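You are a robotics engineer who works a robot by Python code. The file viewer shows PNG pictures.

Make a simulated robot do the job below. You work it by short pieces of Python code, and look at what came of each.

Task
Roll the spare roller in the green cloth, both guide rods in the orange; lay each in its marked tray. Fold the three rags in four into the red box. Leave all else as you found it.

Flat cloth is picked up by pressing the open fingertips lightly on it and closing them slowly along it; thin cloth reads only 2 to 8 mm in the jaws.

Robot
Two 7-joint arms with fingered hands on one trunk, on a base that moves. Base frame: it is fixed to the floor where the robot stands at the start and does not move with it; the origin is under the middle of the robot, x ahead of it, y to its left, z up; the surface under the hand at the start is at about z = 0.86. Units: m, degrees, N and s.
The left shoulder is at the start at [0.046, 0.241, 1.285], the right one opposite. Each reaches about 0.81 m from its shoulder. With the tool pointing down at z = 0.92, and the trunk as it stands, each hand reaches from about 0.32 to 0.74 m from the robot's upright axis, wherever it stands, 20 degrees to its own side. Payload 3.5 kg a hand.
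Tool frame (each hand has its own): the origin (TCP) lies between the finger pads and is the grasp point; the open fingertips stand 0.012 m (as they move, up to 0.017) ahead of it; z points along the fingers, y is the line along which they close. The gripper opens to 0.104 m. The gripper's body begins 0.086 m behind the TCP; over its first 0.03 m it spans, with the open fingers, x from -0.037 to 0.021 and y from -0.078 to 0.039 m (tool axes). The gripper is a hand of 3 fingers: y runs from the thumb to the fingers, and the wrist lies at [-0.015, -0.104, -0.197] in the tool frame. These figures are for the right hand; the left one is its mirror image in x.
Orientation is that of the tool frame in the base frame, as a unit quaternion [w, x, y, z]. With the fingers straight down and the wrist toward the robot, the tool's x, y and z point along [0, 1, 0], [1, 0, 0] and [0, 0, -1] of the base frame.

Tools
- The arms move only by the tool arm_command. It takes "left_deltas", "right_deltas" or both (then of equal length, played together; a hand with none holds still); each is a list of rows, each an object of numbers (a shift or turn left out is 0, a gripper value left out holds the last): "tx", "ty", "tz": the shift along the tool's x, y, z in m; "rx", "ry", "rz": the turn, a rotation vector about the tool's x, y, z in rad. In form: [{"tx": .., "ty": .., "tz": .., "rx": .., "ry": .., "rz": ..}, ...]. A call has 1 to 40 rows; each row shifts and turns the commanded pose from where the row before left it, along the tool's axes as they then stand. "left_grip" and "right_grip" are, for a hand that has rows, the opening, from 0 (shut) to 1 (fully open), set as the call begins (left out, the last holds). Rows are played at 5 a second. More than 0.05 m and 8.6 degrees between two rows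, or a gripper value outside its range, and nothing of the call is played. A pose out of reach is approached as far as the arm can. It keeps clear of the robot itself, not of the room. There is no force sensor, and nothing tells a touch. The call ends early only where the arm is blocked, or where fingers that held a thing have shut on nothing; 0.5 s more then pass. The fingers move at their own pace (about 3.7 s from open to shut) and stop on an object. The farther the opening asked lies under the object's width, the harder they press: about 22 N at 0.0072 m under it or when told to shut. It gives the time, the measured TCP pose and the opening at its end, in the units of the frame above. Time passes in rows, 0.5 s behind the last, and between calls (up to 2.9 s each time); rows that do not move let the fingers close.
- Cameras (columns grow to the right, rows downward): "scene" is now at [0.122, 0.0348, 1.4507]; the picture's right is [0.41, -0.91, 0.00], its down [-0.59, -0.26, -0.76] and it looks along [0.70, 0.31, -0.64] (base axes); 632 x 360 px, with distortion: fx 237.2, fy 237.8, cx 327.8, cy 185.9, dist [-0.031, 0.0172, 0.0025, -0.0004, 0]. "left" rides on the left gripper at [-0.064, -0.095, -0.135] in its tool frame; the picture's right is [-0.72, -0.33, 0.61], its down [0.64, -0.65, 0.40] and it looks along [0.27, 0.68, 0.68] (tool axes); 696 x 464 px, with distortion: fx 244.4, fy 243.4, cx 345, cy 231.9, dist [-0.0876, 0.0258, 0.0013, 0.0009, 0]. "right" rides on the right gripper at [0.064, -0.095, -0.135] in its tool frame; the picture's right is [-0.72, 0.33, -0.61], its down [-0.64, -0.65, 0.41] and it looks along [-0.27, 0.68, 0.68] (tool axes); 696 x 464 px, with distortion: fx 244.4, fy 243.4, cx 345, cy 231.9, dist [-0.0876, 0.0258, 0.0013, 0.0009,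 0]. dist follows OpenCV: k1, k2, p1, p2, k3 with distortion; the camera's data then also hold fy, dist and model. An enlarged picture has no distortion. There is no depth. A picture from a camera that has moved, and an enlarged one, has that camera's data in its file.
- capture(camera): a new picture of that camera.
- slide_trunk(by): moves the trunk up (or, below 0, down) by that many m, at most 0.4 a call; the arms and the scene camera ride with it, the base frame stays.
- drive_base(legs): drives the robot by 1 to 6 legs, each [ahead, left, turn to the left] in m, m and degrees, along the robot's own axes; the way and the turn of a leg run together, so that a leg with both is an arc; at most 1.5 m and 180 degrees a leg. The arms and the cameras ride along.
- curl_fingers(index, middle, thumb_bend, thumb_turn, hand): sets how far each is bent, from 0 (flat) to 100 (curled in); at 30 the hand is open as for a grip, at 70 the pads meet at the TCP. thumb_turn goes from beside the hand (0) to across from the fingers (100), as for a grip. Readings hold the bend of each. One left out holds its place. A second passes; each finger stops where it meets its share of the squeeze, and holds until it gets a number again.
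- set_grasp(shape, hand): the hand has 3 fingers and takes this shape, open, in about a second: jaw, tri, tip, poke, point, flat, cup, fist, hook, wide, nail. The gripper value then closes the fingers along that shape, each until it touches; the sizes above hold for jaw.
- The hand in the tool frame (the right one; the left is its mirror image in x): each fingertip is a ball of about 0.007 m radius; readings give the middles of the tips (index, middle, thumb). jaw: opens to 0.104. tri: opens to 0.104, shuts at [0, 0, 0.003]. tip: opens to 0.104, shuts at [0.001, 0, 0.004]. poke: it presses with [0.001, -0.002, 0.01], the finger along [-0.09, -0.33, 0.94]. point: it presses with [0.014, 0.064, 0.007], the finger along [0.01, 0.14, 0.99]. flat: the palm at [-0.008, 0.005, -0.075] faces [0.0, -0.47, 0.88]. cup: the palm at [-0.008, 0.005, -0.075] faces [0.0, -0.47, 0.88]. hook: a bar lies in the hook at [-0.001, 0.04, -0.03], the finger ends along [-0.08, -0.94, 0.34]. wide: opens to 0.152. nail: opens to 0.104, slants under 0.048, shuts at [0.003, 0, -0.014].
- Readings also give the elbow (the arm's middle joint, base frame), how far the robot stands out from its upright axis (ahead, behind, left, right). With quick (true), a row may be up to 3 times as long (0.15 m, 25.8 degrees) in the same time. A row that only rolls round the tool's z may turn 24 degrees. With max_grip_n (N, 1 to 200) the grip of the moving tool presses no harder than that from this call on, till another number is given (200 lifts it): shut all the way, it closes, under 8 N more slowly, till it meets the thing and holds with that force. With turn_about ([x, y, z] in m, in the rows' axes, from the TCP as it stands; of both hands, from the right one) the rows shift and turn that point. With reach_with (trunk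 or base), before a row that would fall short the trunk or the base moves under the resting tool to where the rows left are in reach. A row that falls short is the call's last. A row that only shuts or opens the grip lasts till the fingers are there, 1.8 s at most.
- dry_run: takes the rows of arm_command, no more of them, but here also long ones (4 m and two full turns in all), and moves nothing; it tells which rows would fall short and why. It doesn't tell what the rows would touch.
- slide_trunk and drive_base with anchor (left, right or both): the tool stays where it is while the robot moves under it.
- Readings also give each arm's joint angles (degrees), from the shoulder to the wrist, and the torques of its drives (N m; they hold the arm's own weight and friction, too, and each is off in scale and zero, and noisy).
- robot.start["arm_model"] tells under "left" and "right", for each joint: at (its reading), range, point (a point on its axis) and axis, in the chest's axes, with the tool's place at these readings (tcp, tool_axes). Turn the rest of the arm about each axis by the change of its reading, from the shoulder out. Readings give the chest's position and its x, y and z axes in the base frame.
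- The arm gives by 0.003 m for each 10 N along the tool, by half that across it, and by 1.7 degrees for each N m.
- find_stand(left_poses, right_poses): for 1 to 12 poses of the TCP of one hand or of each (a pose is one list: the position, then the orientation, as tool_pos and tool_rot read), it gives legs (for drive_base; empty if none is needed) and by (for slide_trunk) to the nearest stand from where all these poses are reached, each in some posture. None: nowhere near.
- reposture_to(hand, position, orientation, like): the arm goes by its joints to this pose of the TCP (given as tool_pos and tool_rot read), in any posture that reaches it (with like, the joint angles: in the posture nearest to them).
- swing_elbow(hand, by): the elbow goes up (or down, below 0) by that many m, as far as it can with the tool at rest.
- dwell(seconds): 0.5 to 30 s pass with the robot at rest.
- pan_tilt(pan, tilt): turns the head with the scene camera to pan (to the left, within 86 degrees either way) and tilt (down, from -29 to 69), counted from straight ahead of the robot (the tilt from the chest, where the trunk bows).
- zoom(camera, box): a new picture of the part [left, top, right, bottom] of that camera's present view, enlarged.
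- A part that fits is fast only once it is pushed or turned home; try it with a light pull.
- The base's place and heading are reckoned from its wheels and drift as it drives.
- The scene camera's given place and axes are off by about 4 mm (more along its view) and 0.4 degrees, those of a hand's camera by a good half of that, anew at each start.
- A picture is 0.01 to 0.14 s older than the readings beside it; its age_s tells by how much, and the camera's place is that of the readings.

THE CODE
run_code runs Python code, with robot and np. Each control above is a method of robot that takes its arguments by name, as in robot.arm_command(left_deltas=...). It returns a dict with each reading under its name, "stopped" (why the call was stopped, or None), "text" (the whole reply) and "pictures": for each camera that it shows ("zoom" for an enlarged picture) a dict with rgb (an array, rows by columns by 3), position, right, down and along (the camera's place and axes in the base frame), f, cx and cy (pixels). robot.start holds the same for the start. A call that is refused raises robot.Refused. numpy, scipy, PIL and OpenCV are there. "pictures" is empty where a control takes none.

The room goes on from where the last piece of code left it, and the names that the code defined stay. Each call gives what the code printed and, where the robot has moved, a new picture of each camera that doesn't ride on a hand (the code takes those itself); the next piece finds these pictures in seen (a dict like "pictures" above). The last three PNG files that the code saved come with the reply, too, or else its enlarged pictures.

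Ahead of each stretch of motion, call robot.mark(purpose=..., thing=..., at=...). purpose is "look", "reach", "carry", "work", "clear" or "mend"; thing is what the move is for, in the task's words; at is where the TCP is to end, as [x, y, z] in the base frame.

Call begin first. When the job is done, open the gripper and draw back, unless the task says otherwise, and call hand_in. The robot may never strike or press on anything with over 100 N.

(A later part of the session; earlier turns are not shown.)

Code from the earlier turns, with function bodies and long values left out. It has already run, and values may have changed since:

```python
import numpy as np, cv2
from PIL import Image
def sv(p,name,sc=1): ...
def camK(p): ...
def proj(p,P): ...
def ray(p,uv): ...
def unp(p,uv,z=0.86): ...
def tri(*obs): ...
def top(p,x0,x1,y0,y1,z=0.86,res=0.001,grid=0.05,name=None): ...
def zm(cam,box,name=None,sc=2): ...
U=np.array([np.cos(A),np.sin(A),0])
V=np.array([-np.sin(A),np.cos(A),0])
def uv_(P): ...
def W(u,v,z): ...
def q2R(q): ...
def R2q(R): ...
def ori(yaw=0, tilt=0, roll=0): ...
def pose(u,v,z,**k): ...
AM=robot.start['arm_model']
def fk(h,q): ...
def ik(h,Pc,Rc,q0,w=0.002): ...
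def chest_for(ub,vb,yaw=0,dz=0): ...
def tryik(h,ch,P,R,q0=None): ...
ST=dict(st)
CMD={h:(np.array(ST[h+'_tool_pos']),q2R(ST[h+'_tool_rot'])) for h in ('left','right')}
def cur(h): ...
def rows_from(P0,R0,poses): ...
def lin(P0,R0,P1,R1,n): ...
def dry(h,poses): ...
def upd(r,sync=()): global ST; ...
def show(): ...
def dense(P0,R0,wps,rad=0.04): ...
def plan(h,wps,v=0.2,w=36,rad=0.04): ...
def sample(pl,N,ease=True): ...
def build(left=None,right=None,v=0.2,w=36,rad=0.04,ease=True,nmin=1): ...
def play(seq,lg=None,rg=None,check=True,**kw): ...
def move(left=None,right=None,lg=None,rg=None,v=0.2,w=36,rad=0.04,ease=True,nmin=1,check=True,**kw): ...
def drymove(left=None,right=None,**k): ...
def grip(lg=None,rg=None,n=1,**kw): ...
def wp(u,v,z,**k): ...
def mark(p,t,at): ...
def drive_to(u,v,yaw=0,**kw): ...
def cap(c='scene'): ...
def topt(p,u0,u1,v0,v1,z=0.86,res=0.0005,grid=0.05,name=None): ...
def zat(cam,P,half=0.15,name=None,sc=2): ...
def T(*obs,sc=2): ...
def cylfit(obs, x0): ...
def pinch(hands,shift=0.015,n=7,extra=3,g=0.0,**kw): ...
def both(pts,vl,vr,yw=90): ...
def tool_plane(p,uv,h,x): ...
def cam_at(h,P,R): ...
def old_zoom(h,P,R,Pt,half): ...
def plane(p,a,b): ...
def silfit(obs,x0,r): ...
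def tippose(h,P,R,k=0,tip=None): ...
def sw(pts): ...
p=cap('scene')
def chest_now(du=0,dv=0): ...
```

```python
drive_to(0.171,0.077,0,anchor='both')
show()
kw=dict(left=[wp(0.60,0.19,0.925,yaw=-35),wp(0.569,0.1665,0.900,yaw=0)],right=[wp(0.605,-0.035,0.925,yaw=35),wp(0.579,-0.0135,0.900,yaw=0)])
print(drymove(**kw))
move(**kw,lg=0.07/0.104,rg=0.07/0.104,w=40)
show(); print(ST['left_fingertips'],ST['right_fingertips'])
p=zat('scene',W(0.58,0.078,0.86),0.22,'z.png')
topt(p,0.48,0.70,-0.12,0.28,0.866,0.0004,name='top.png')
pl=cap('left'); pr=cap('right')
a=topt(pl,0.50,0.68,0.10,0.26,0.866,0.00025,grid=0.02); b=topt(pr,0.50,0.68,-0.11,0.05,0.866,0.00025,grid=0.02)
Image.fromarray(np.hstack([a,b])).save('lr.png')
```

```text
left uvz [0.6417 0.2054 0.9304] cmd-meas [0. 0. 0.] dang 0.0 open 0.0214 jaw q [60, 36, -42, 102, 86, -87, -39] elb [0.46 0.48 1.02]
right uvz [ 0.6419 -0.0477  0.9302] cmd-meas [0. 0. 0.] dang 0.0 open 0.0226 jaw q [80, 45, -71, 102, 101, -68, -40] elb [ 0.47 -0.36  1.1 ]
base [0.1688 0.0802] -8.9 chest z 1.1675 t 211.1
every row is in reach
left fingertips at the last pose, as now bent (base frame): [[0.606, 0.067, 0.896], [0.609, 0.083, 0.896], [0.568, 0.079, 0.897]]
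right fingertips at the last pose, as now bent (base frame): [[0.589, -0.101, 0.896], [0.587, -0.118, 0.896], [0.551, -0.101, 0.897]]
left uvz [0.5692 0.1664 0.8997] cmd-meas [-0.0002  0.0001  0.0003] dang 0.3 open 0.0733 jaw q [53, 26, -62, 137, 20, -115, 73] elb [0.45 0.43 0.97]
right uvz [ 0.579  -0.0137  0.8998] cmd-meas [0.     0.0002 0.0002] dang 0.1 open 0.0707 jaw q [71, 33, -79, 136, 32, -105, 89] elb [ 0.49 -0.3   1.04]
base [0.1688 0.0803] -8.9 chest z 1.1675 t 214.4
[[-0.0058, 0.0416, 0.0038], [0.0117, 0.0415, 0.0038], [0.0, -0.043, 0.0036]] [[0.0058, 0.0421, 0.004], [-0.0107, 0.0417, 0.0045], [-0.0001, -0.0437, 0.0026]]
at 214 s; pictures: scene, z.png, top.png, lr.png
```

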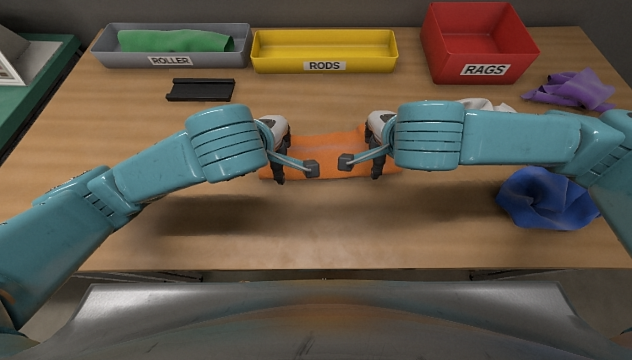

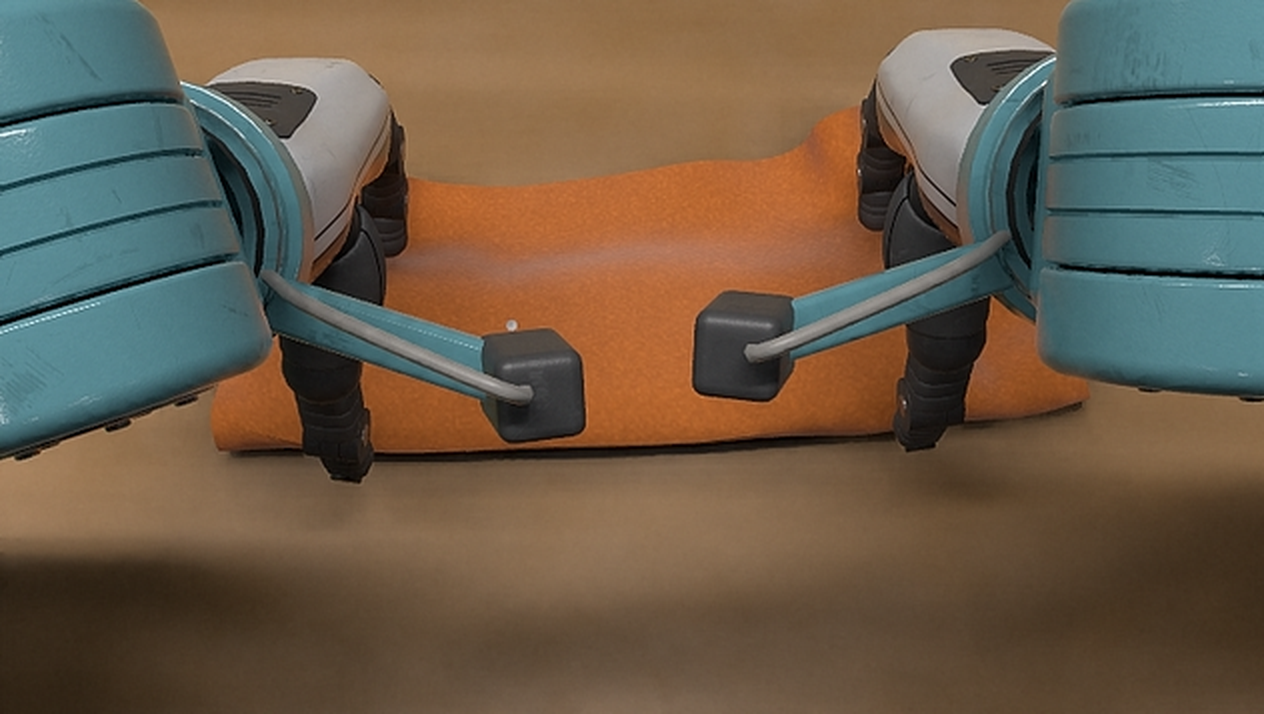

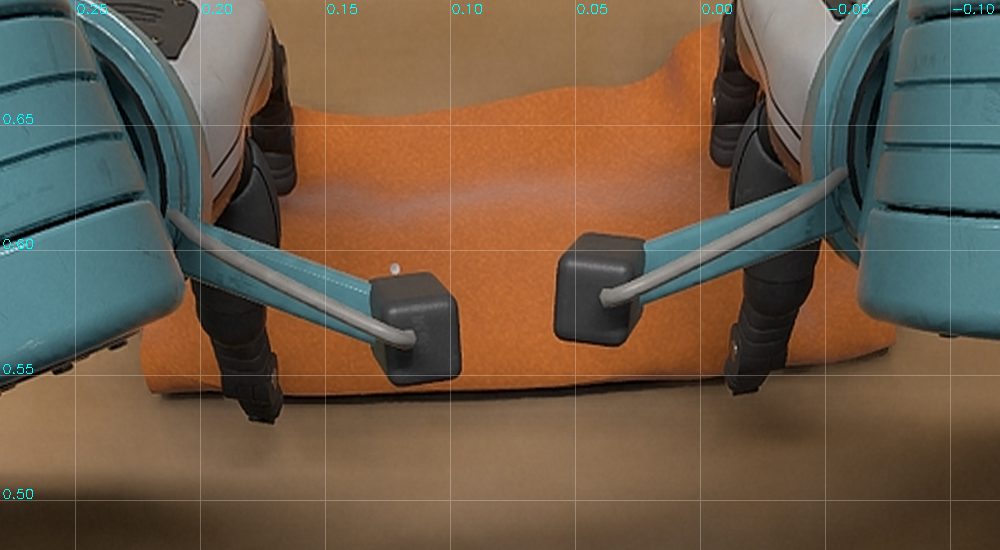

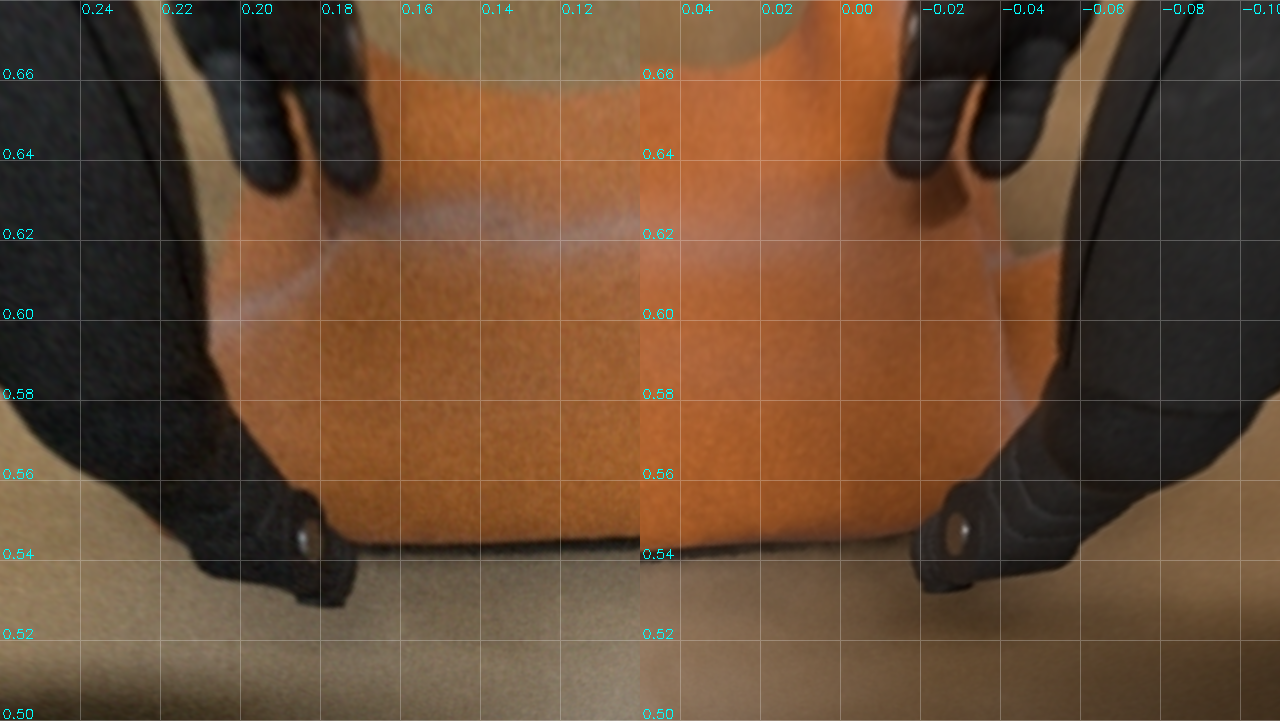

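```python
move(left=[wp(0.570,0.1672,0.8735)],right=[wp(0.579,-0.013,0.8735)],v=0.06)
show()
grip(lg=0,rg=0,n=1,max_grip_n=14)
show(); print(ST['left_fingertips'],ST['right_fingertips'])
zat('left',CMD['left'][0],0.08,'l.png'); zat('right',CMD['right'][0],0.08,'r.png')
```

```text
left uvz [0.5701 0.1673 0.8736] cmd-meas [-0.0001 -0.0001 -0.0001] dang 0.2 open 0.0734 jaw q [50, 28, -64, 135, 16, -110, 73] elb [0.44 0.44 0.96]
right uvz [ 0.5795 -0.0132  0.8739] cmd-meas [-0.0005  0.0002 -0.0004] dang 0.3 open 0.0709 jaw q [68, 34, -82, 134, 27, -102, 88] elb [ 0.48 -0.31  1.03]
base [0.1689 0.0803] -8.9 chest z 1.1676 t 215.9
left uvz [0.5706 0.1672 0.8749] cmd-meas [-0.0006  0.     -0.0014] dang 0.2 open 0.0238 jaw q [50, 28, -64, 136, 16, -110, 73] elb [0.44 0.44 0.96]
right uvz [ 0.5791 -0.0133  0.8743] cmd-meas [-0.0001  0.0003 -0.0008] dang 0.3 open 0.0278 jaw q [68, 34, -82, 134, 27, -102, 89] elb [ 0.48 -0.31  1.03]
base [0.1689 0.0803] -8.9 chest z 1.1675 t 219.0
[[-0.0071, 0.0137, 0.0046], [0.0121, 0.0097, 0.0041], [-0.0006, -0.0343, 0.003]] [[0.0055, 0.0167, 0.0039], [-0.0112, 0.0202, 0.0031], [0.0003, -0.0266, 0.003]]
at 219 s; pictures: scene, l.png, r.png
```

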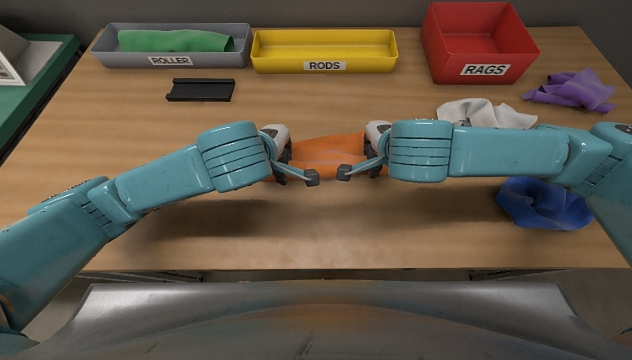

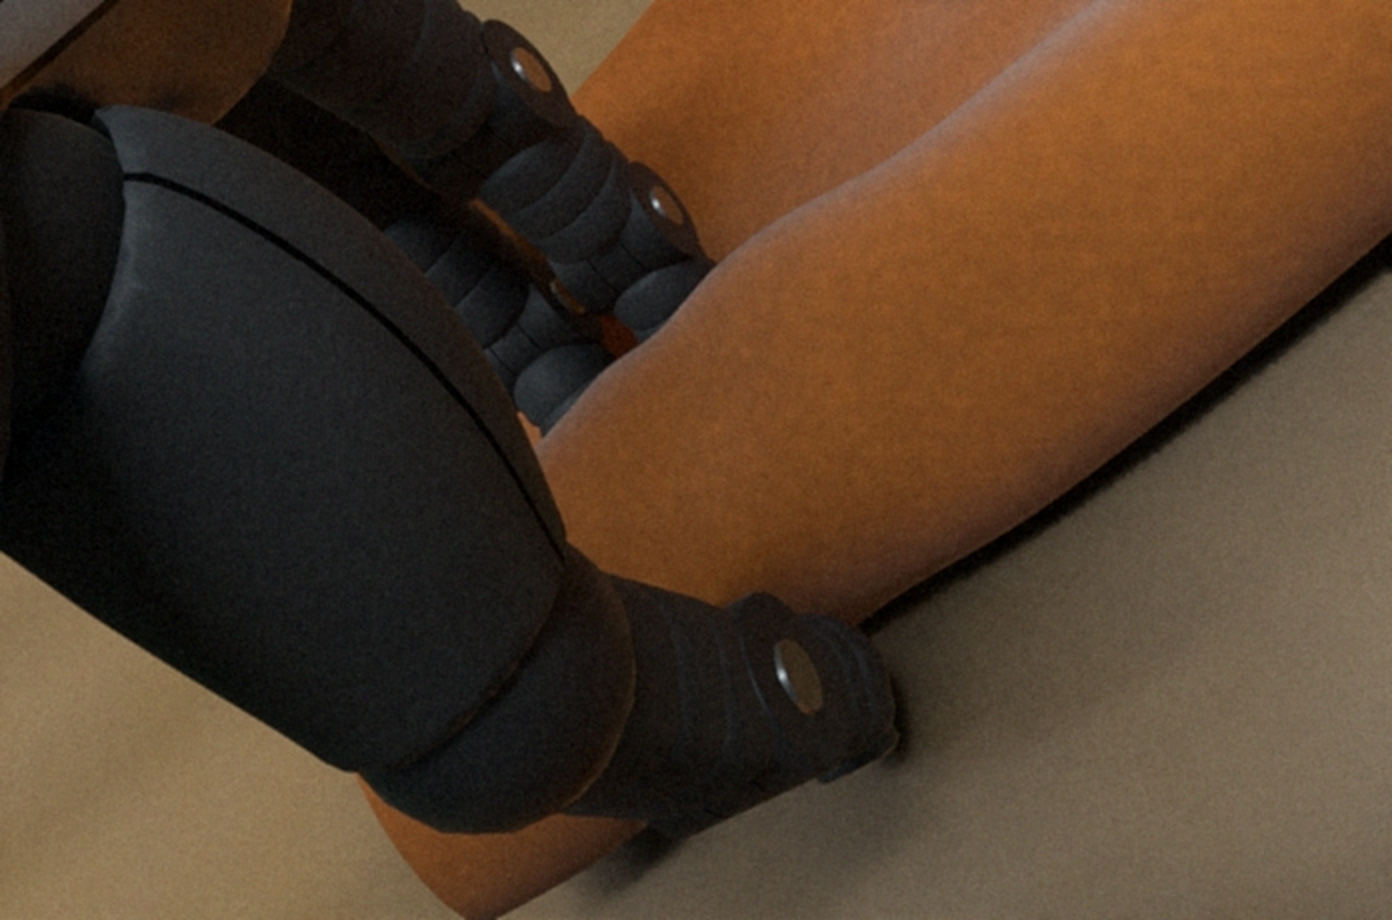

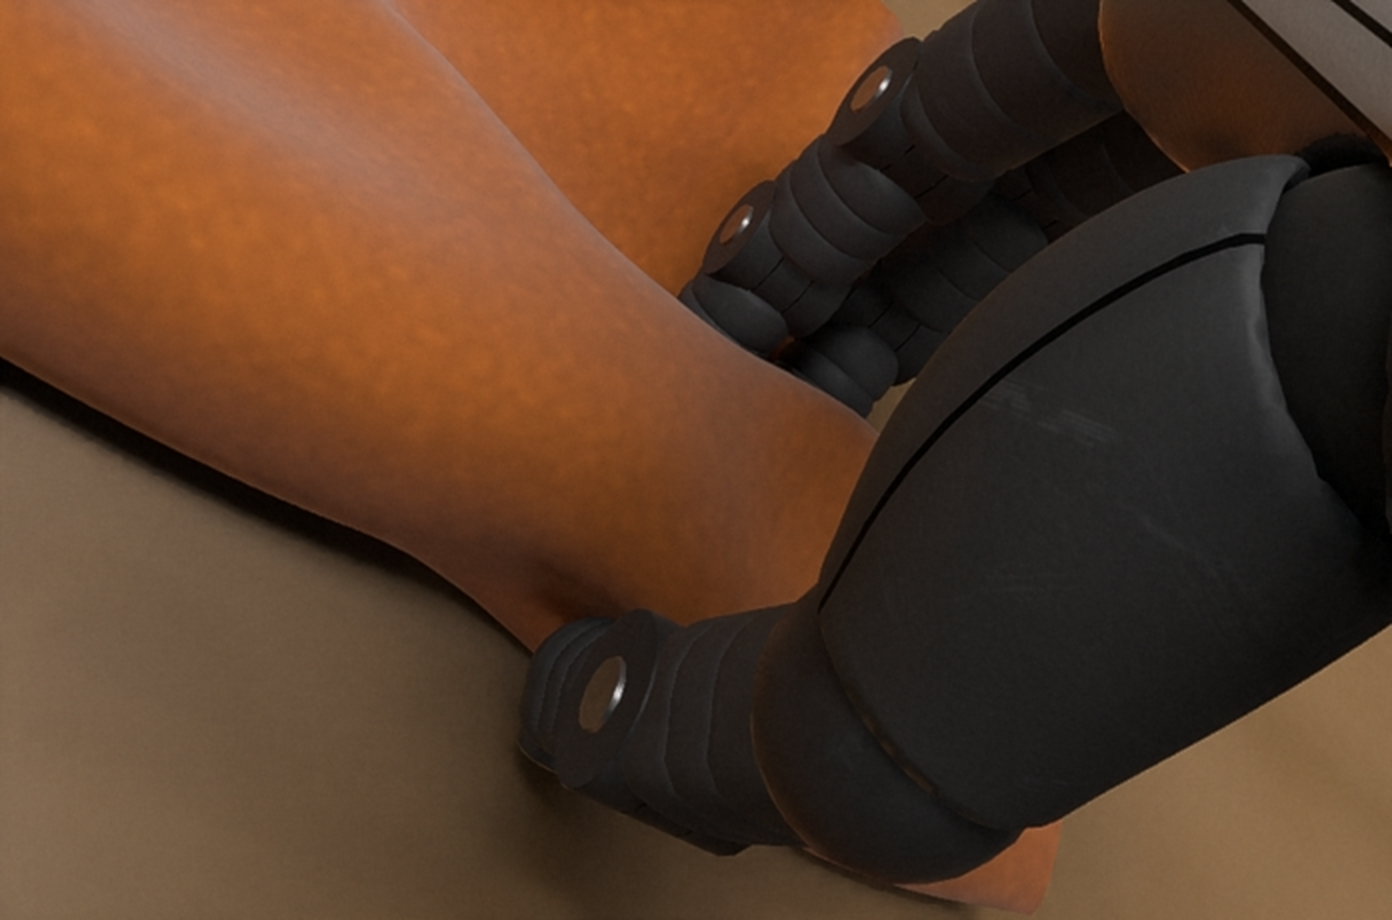

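```python
mark('carry','guide rods in the orange cloth',W(0.94,0.172,0.88))
move(left=[wp(0.573,0.1675,0.892),wp(0.64,0.169,0.898,tilt=2)],right=[wp(0.580,-0.0127,0.892),wp(0.641,-0.0112,0.898,tilt=2)],v=0.07,rad=0.015)
show(); print(ST['left_fingertips'],ST['right_fingertips'])
p=zat('scene',W(0.64,0.078,0.88),0.22,'z.png')
zat('left',CMD['left'][0],0.12,'l.png'); zat('right',CMD['right'][0],0.12,'r.png')
```

```text
left uvz [0.6403 0.1694 0.8978] cmd-meas [-0.0003 -0.0004  0.0002] dang 0.2 open 0.0234 jaw q [56, 27, -60, 125, 21, -104, 66] elb [0.46 0.43 0.98]
right uvz [ 0.6412 -0.0112  0.8983] cmd-meas [-0.0002  0.     -0.0003] dang 0.2 open 0.0274 jaw q [73, 33, -78, 125, 31, -96, 82] elb [ 0.49 -0.3   1.05]
base [0.1689 0.0803] -8.9 chest z 1.1676 t 221.1
[[-0.0063, 0.013, 0.0036], [0.0111, 0.0099, 0.0055], [0.0, -0.034, 0.0033]] [[0.0055, 0.0167, 0.0039], [-0.0112, 0.0202, 0.0031], [0.0003, -0.0266, 0.003]]
at 222 s; pictures: scene, z.png, l.png, r.png
```

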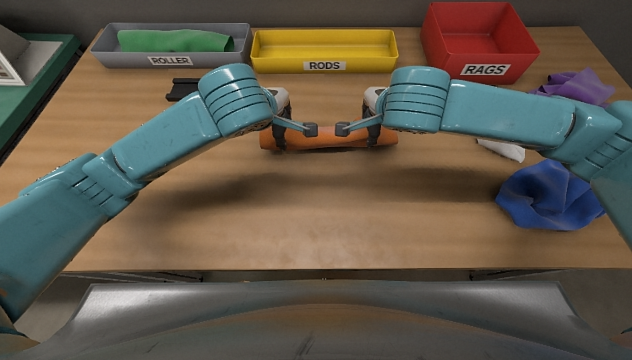

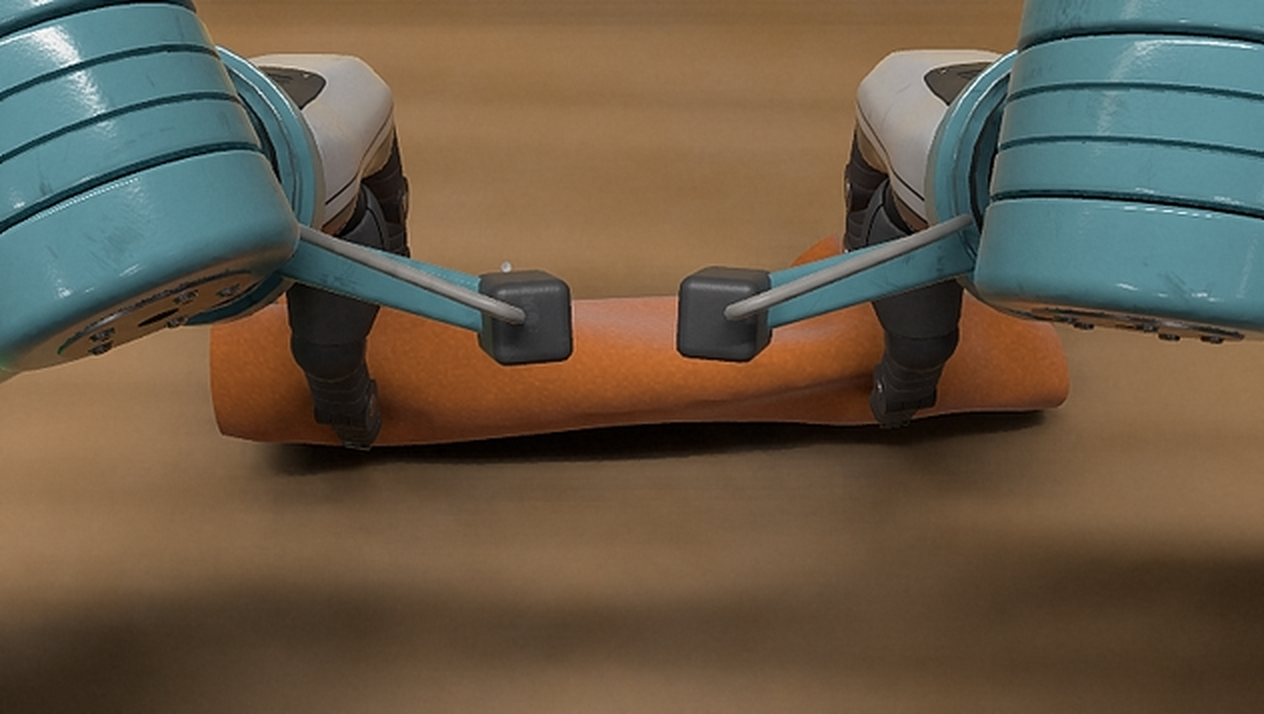

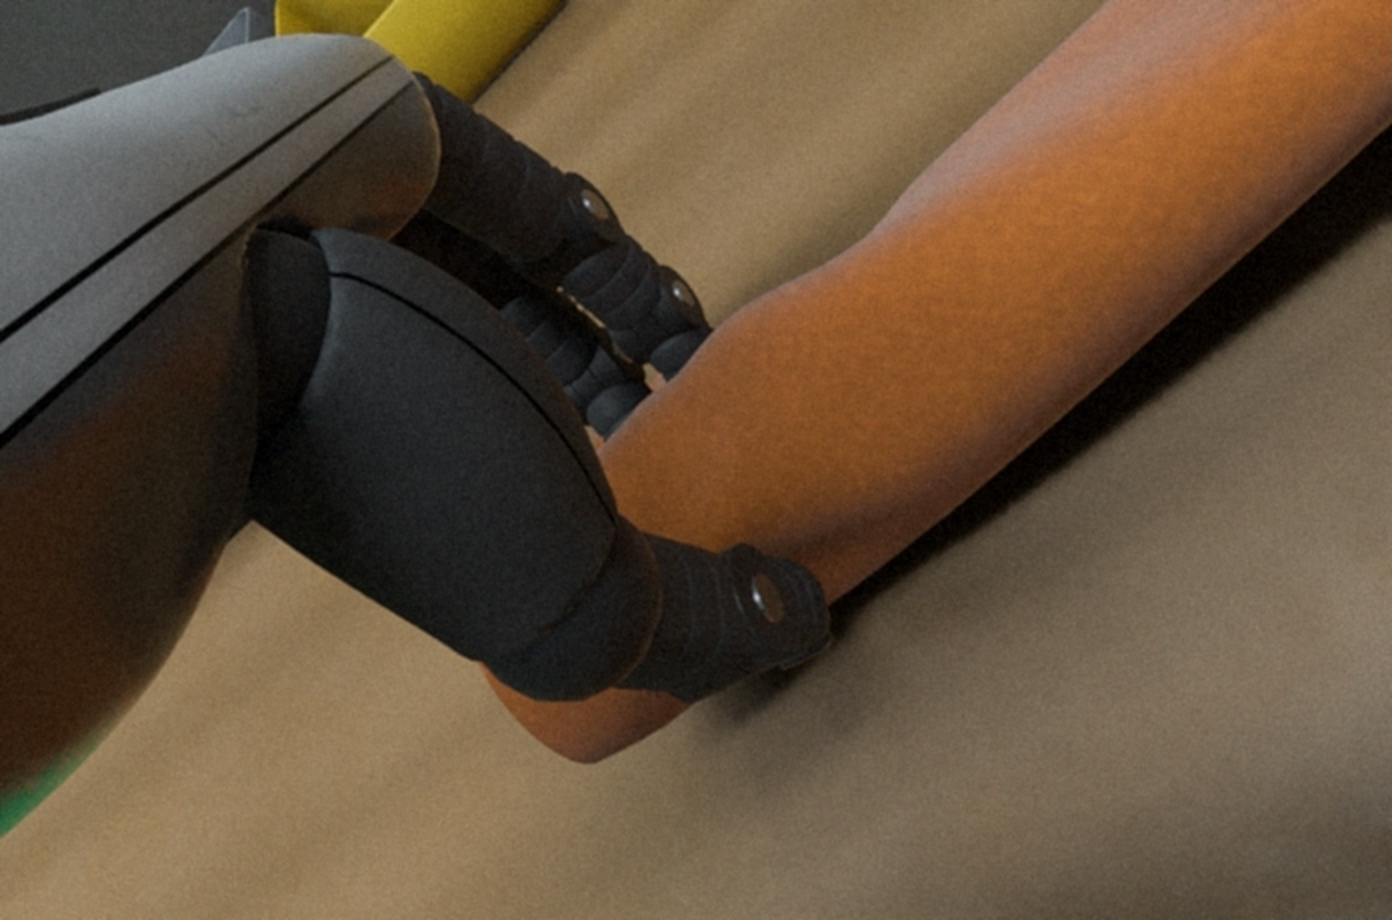

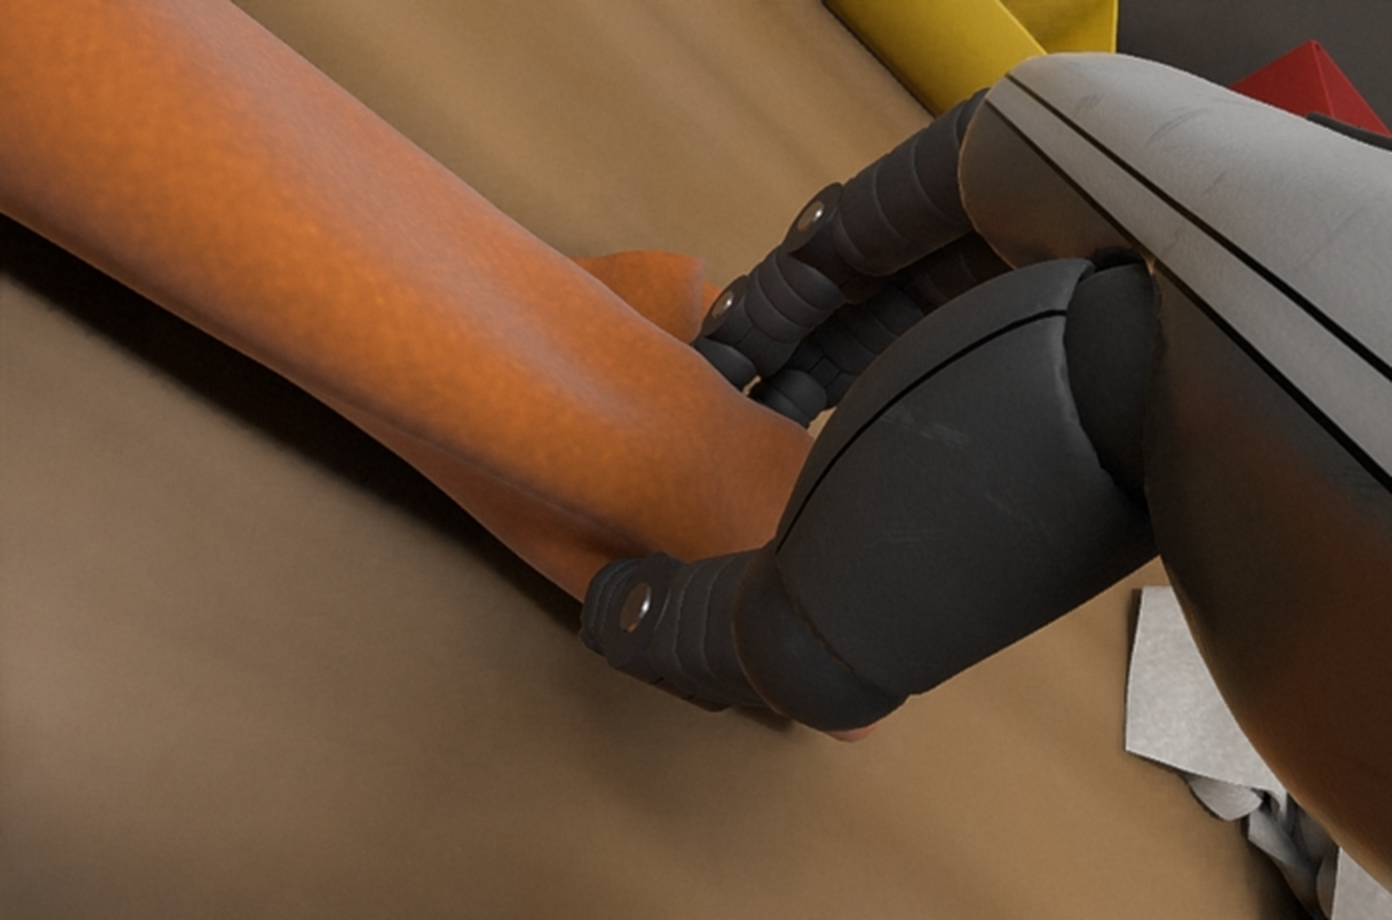

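```python
pts=[(0.74,0.908,4),(0.82,0.940,8),(0.88,0.944,10),(0.928,0.932,11)]
kw=dict(left=[wp(u+0.004,0.169+0.005*(i+1)/4,z,tilt=t) for i,(u,z,t) in enumerate(pts)],right=[wp(u,-0.0112+0.005*(i+1)/4,z,tilt=t) for i,(u,z,t) in enumerate(pts)])
print(drymove(**kw))
move(**kw,v=0.14)
show(); print(ST['left_fingertips'],ST['right_fingertips'])
p=zat('scene',W(0.92,0.085,0.89),0.24,'z.png')
pl=cap('left'); pr=cap('right')
a=topt(pl,0.84,1.02,0.06,0.30,0.907,0.0004,grid=0.02); b=topt(pr,0.84,1.02,-0.13,0.11,0.907,0.0004,grid=0.02)
Image.fromarray(np.hstack([a,b])).save('lr.png')
Image.fromarray(np.hstack([pl['rgb'],pr['rgb']]).astype(np.uint8)).save('cams.png')
```

```text
every row is in reach
left fingertips at the last pose, as now bent (base frame): [[0.96, 0.017, 0.931], [0.96, 0.036, 0.929], [0.915, 0.032, 0.923]]
right fingertips at the last pose, as now bent (base frame): [[0.933, -0.148, 0.931], [0.934, -0.166, 0.932], [0.89, -0.148, 0.924]]
left uvz [0.9323 0.1753 0.9318] cmd-meas [-0.0003 -0.0013  0.0002] dang 0.4 open 0.009 jaw q [81, 3, -54, 42, 25, -57, 37] elb [0.54 0.31 1.09]
right uvz [ 0.9283 -0.0065  0.9315] cmd-meas [-0.0003  0.0003  0.0005] dang 0.1 open 0.0269 jaw q [87, 5, -72, 43, 37, -54, 45] elb [ 0.54 -0.16  1.11]
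base [0.1688 0.0803] -8.9 chest z 1.1675 t 225.1
[[-0.0085, 0.0164, 0.0063], [0.0104, -0.0043, 0.0016], [-0.0001, -0.0295, 0.004]] [[0.0055, 0.0167, 0.0039], [-0.0114, 0.0187, 0.0037], [0.0007, -0.028, 0.0032]]
at 226 s; pictures: scene, z.png, lr.png, cams.png
```

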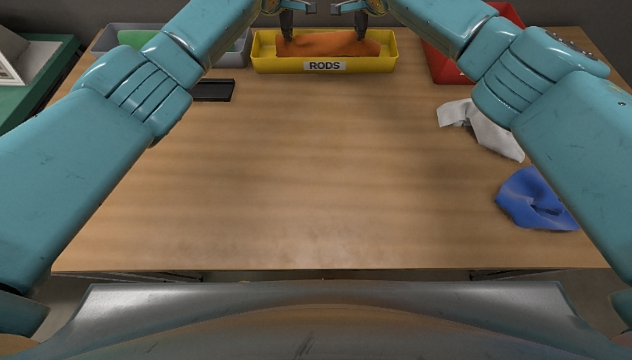

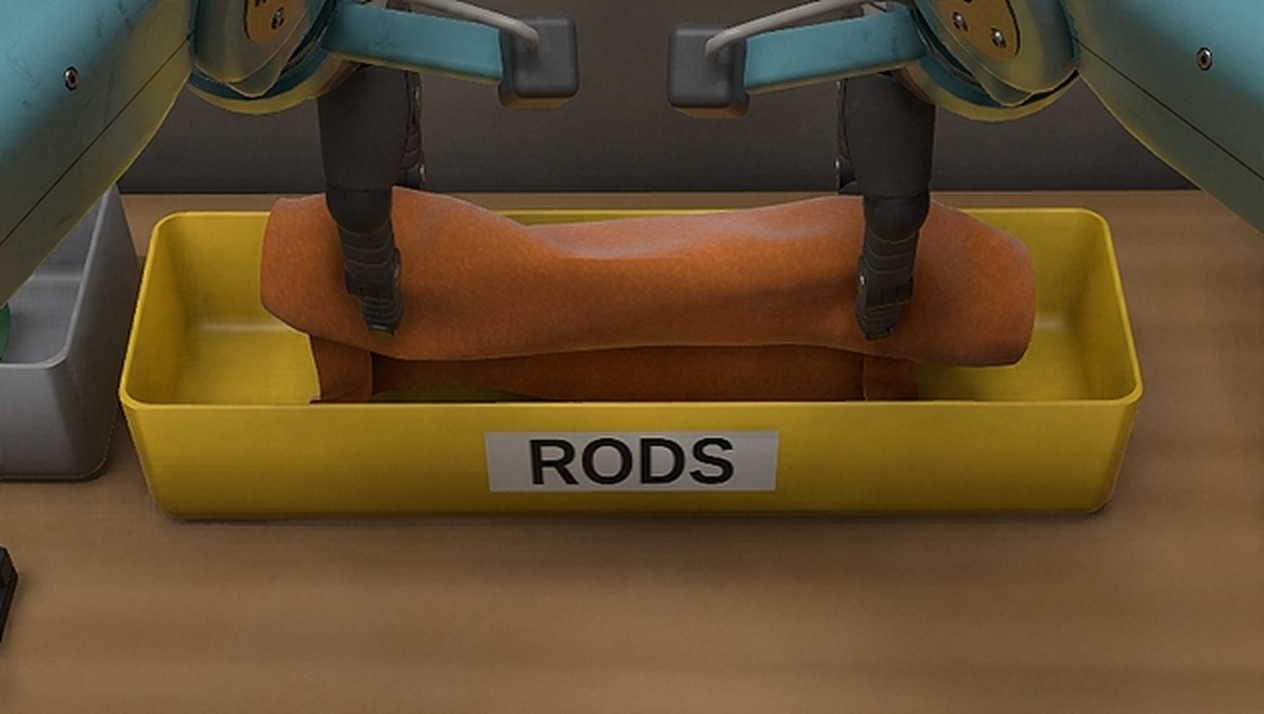

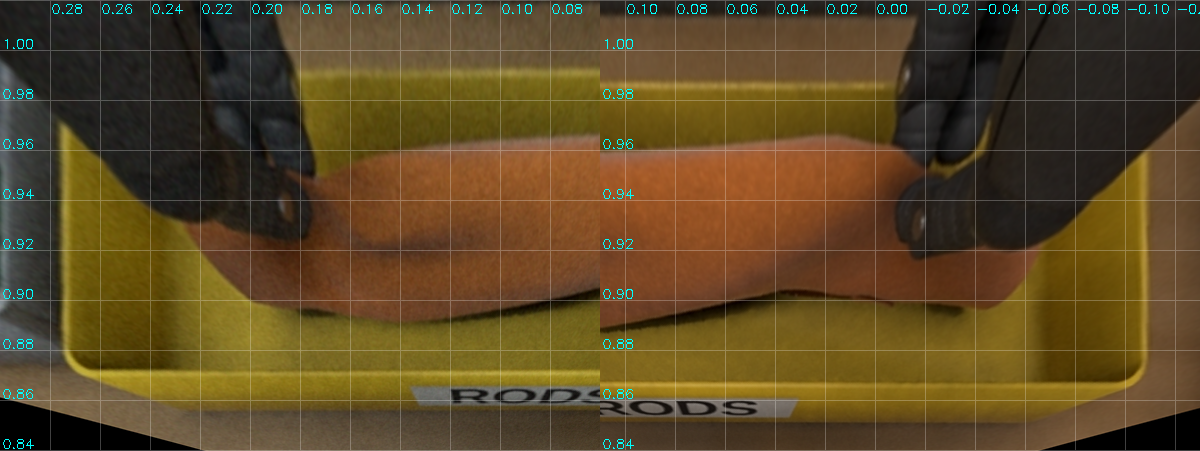

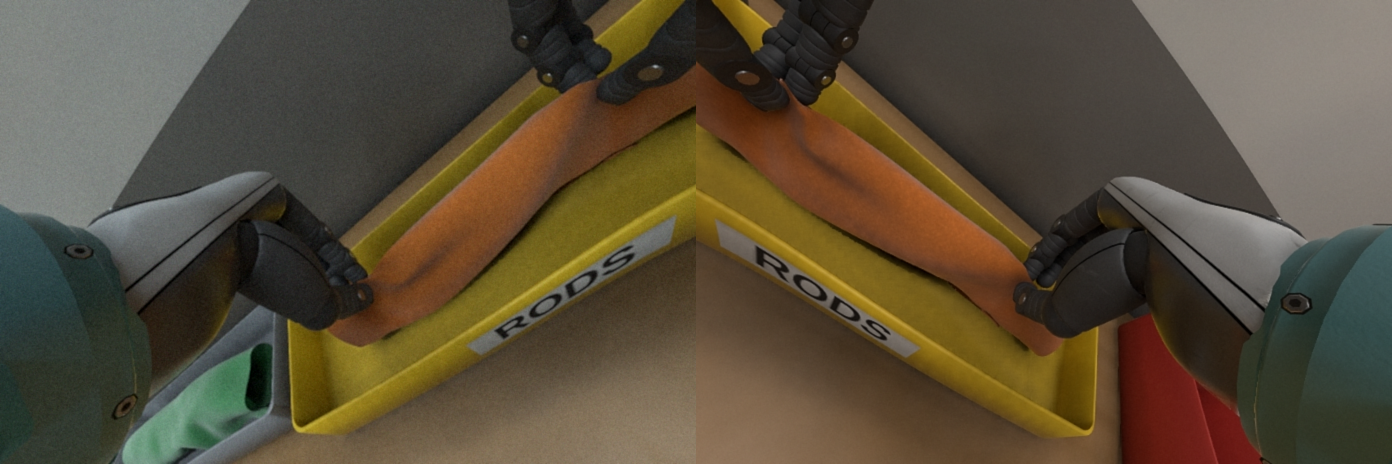

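```python
kw=dict(left=[wp(0.942,0.176,0.912,tilt=10),wp(0.940,0.177,0.884,tilt=9)],right=[wp(0.939,-0.0042,0.912,tilt=10),wp(0.937,-0.0032,0.884,tilt=9.5)])
print(drymove(**kw))
move(**kw,v=0.06,rad=0.015)
show(); print(ST['left_fingertips'],ST['right_fingertips'])
p=zat('scene',W(0.92,0.085,0.89),0.24,'z.png')
zat('left',CMD['right'][0],0.10,'l.png'); zat('right',CMD['left'][0],0.10,'r.png')
```

```text
every row is in reach
left fingertips at the last pose, as now bent (base frame): [[0.956, 0.025, 0.881], [0.953, 0.04, 0.881], [0.942, 0.03, 0.879]]
right fingertips at the last pose, as now bent (base frame): [[0.931, -0.145, 0.882], [0.929, -0.162, 0.883], [0.917, -0.148, 0.881]]
left uvz [0.9381 0.1772 0.8856] cmd-meas [ 0.0019 -0.0002 -0.0016] dang 0.2 open 0.0 jaw q [83, -5, -53, 20, 28, -45, 30] elb [0.54 0.27 1.1 ]
right uvz [9.387e-01 2.000e-04 8.996e-01] cmd-meas [-0.0017 -0.0034 -0.0156] dang 0.8 open 0.0014 jaw q [86, -5, -70, 21, 40, -44, 36] elb [ 0.54 -0.11  1.11]
base [0.1689 0.0803] -8.9 chest z 1.1676 t 228.8
[[-0.004, 0.0, 0.0029], [0.0107, -0.0046, 0.0018], [0.0001, -0.0154, 0.0024]] [[0.0087, 0.0058, 0.0048], [-0.0111, 0.0043, 0.0023], [-0.001, -0.0014, -0.0011]]
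at 231 s; pictures: scene, z.png, l.png, r.png
```

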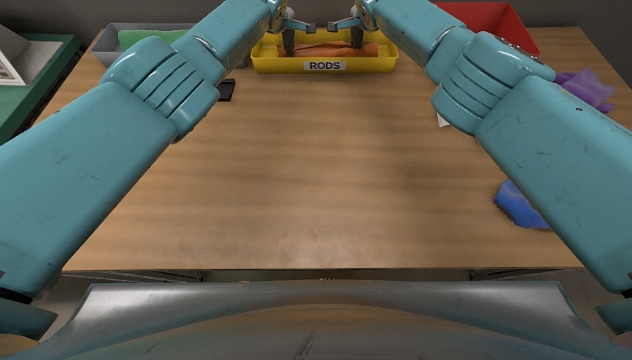

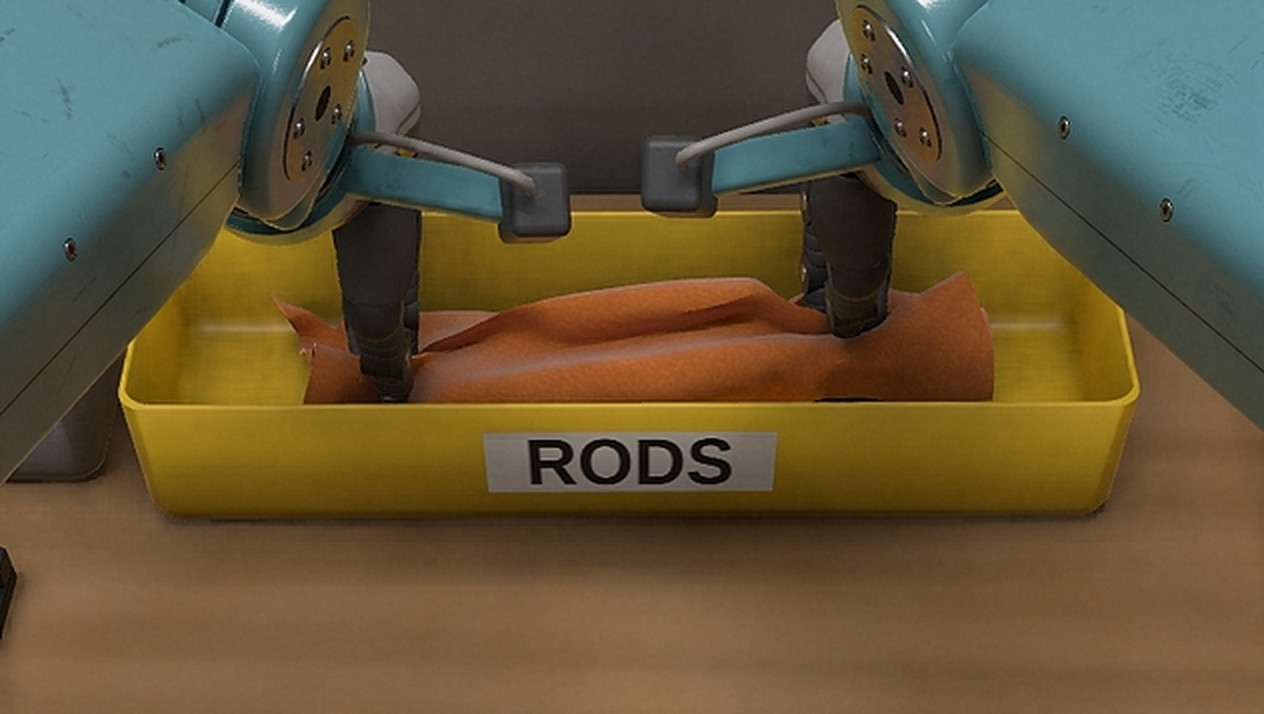

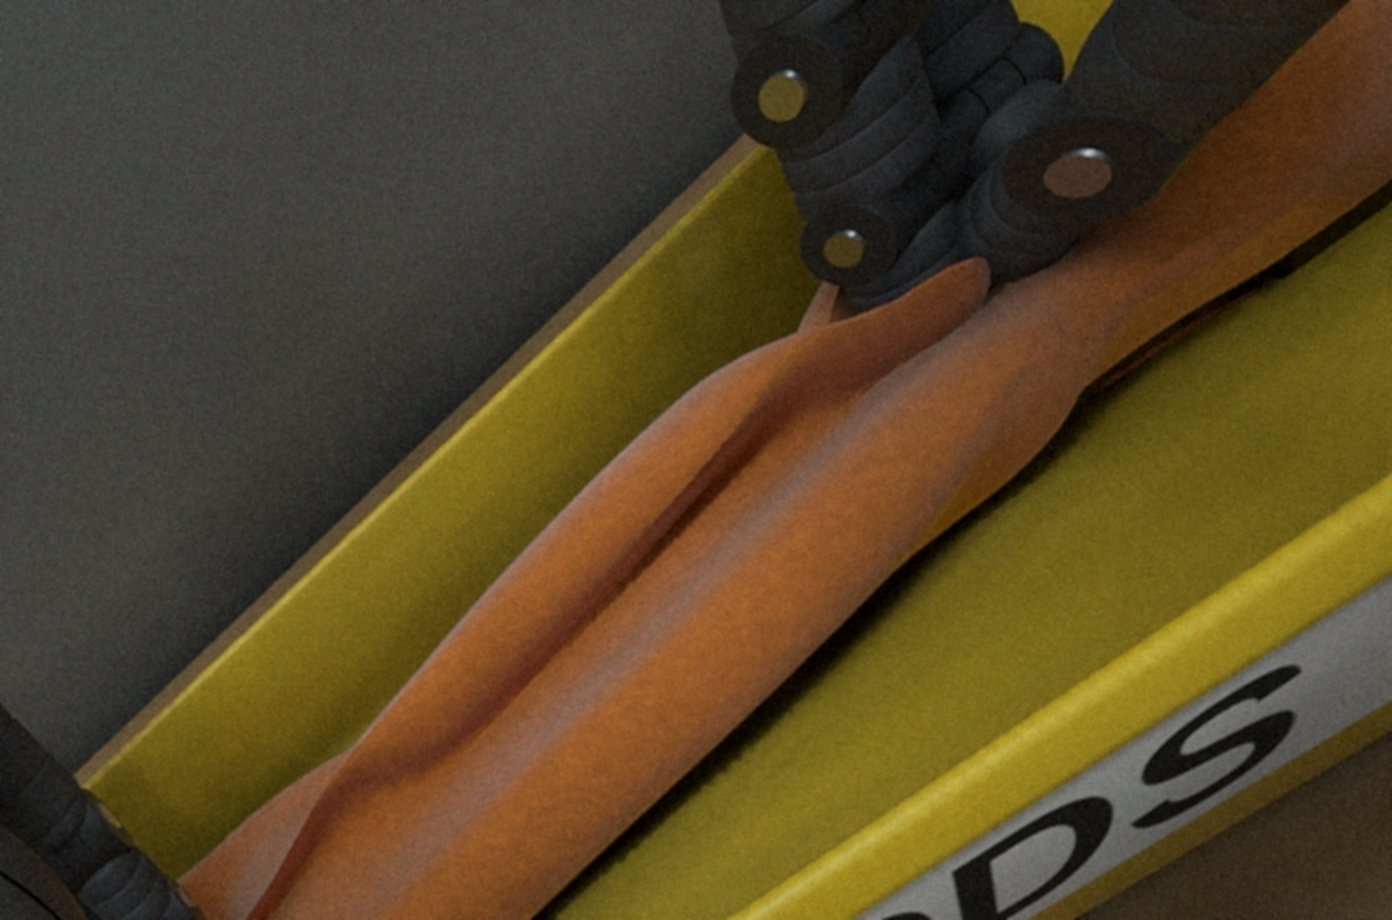

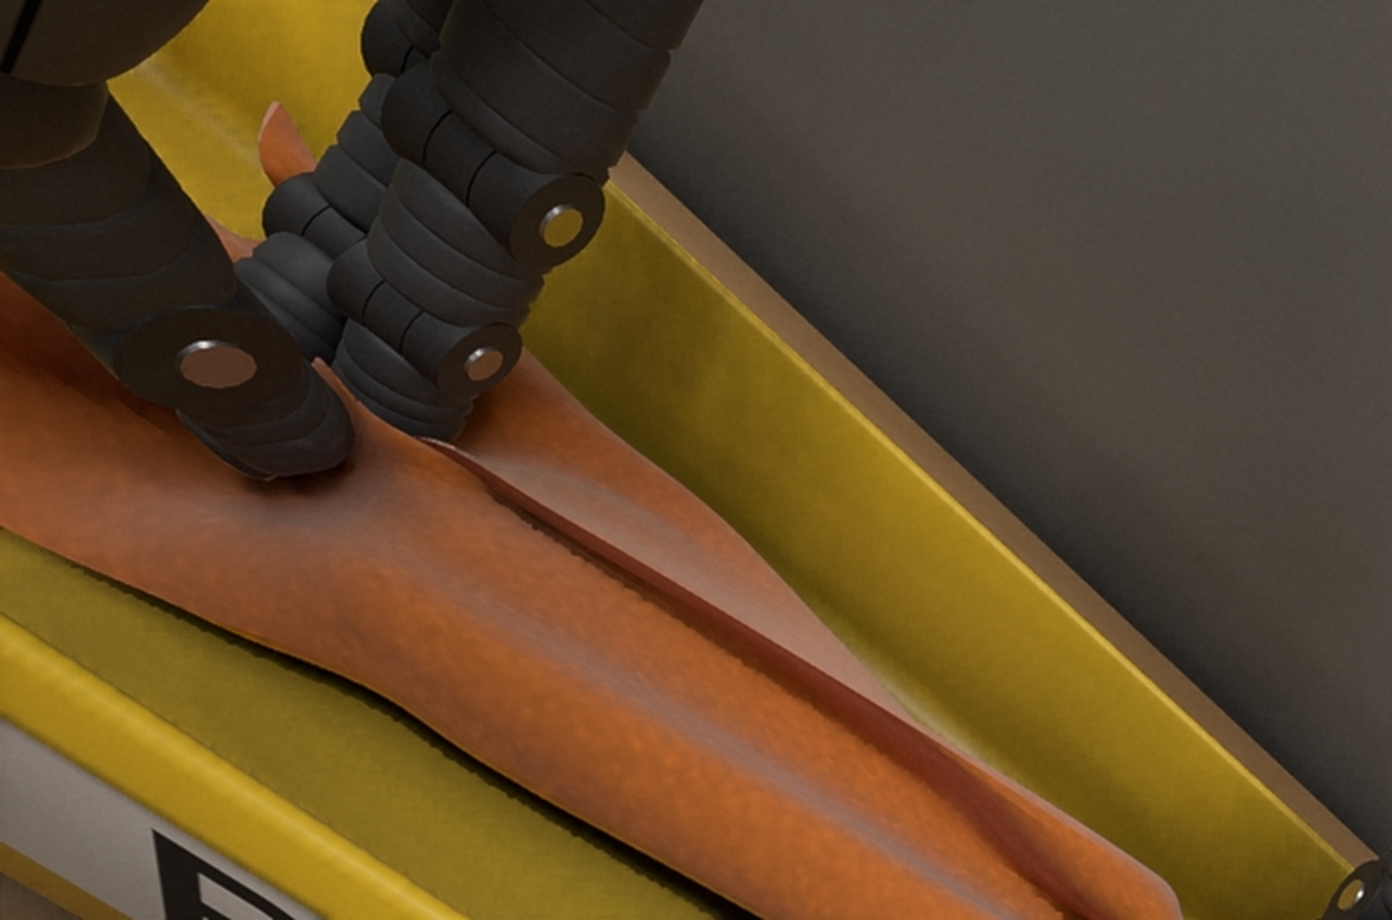

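```python
mark('clear','guide rods in the orange cloth',W(0.90,0.20,0.97))
move(left=[wp(0.939,0.177,0.889,tilt=9)],right=[wp(0.938,-0.001,0.903,tilt=9.5)],v=0.08,ease=False)
grip(lg=0.2,rg=0.2,n=1,max_grip_n=200)
move(left=[wp(0.938,0.18,0.935,tilt=10),wp(0.90,0.205,0.965,tilt=10)],right=[wp(0.937,-0.005,0.94,tilt=10),wp(0.90,-0.03,0.965,tilt=10)],v=0.12)
show()
p=zat('scene',W(0.92,0.085,0.89),0.24,'z.png')
zat('left',W(0.93,0.09,0.87),0.2,'l.png'); zat('right',W(0.93,0.07,0.87),0.2,'r.png')
```

```text
left uvz [0.9001 0.2058 0.9647] cmd-meas [-0.0001 -0.0008  0.0003] dang 0.3 open 0.0202 jaw q [80, 14, -56, 63, 30, -68, 40] elb [0.53 0.37 1.08]
right uvz [ 0.9004 -0.0306  0.9649] cmd-meas [-0.0004  0.0006  0.0001] dang 0.2 open 0.0194 jaw q [89, 16, -75, 61, 41, -62, 50] elb [ 0.54 -0.22  1.12]
base [0.1689 0.0803] -8.9 chest z 1.1678 t 234.9
at 235 s; pictures: scene, z.png, l.png, r.png
```

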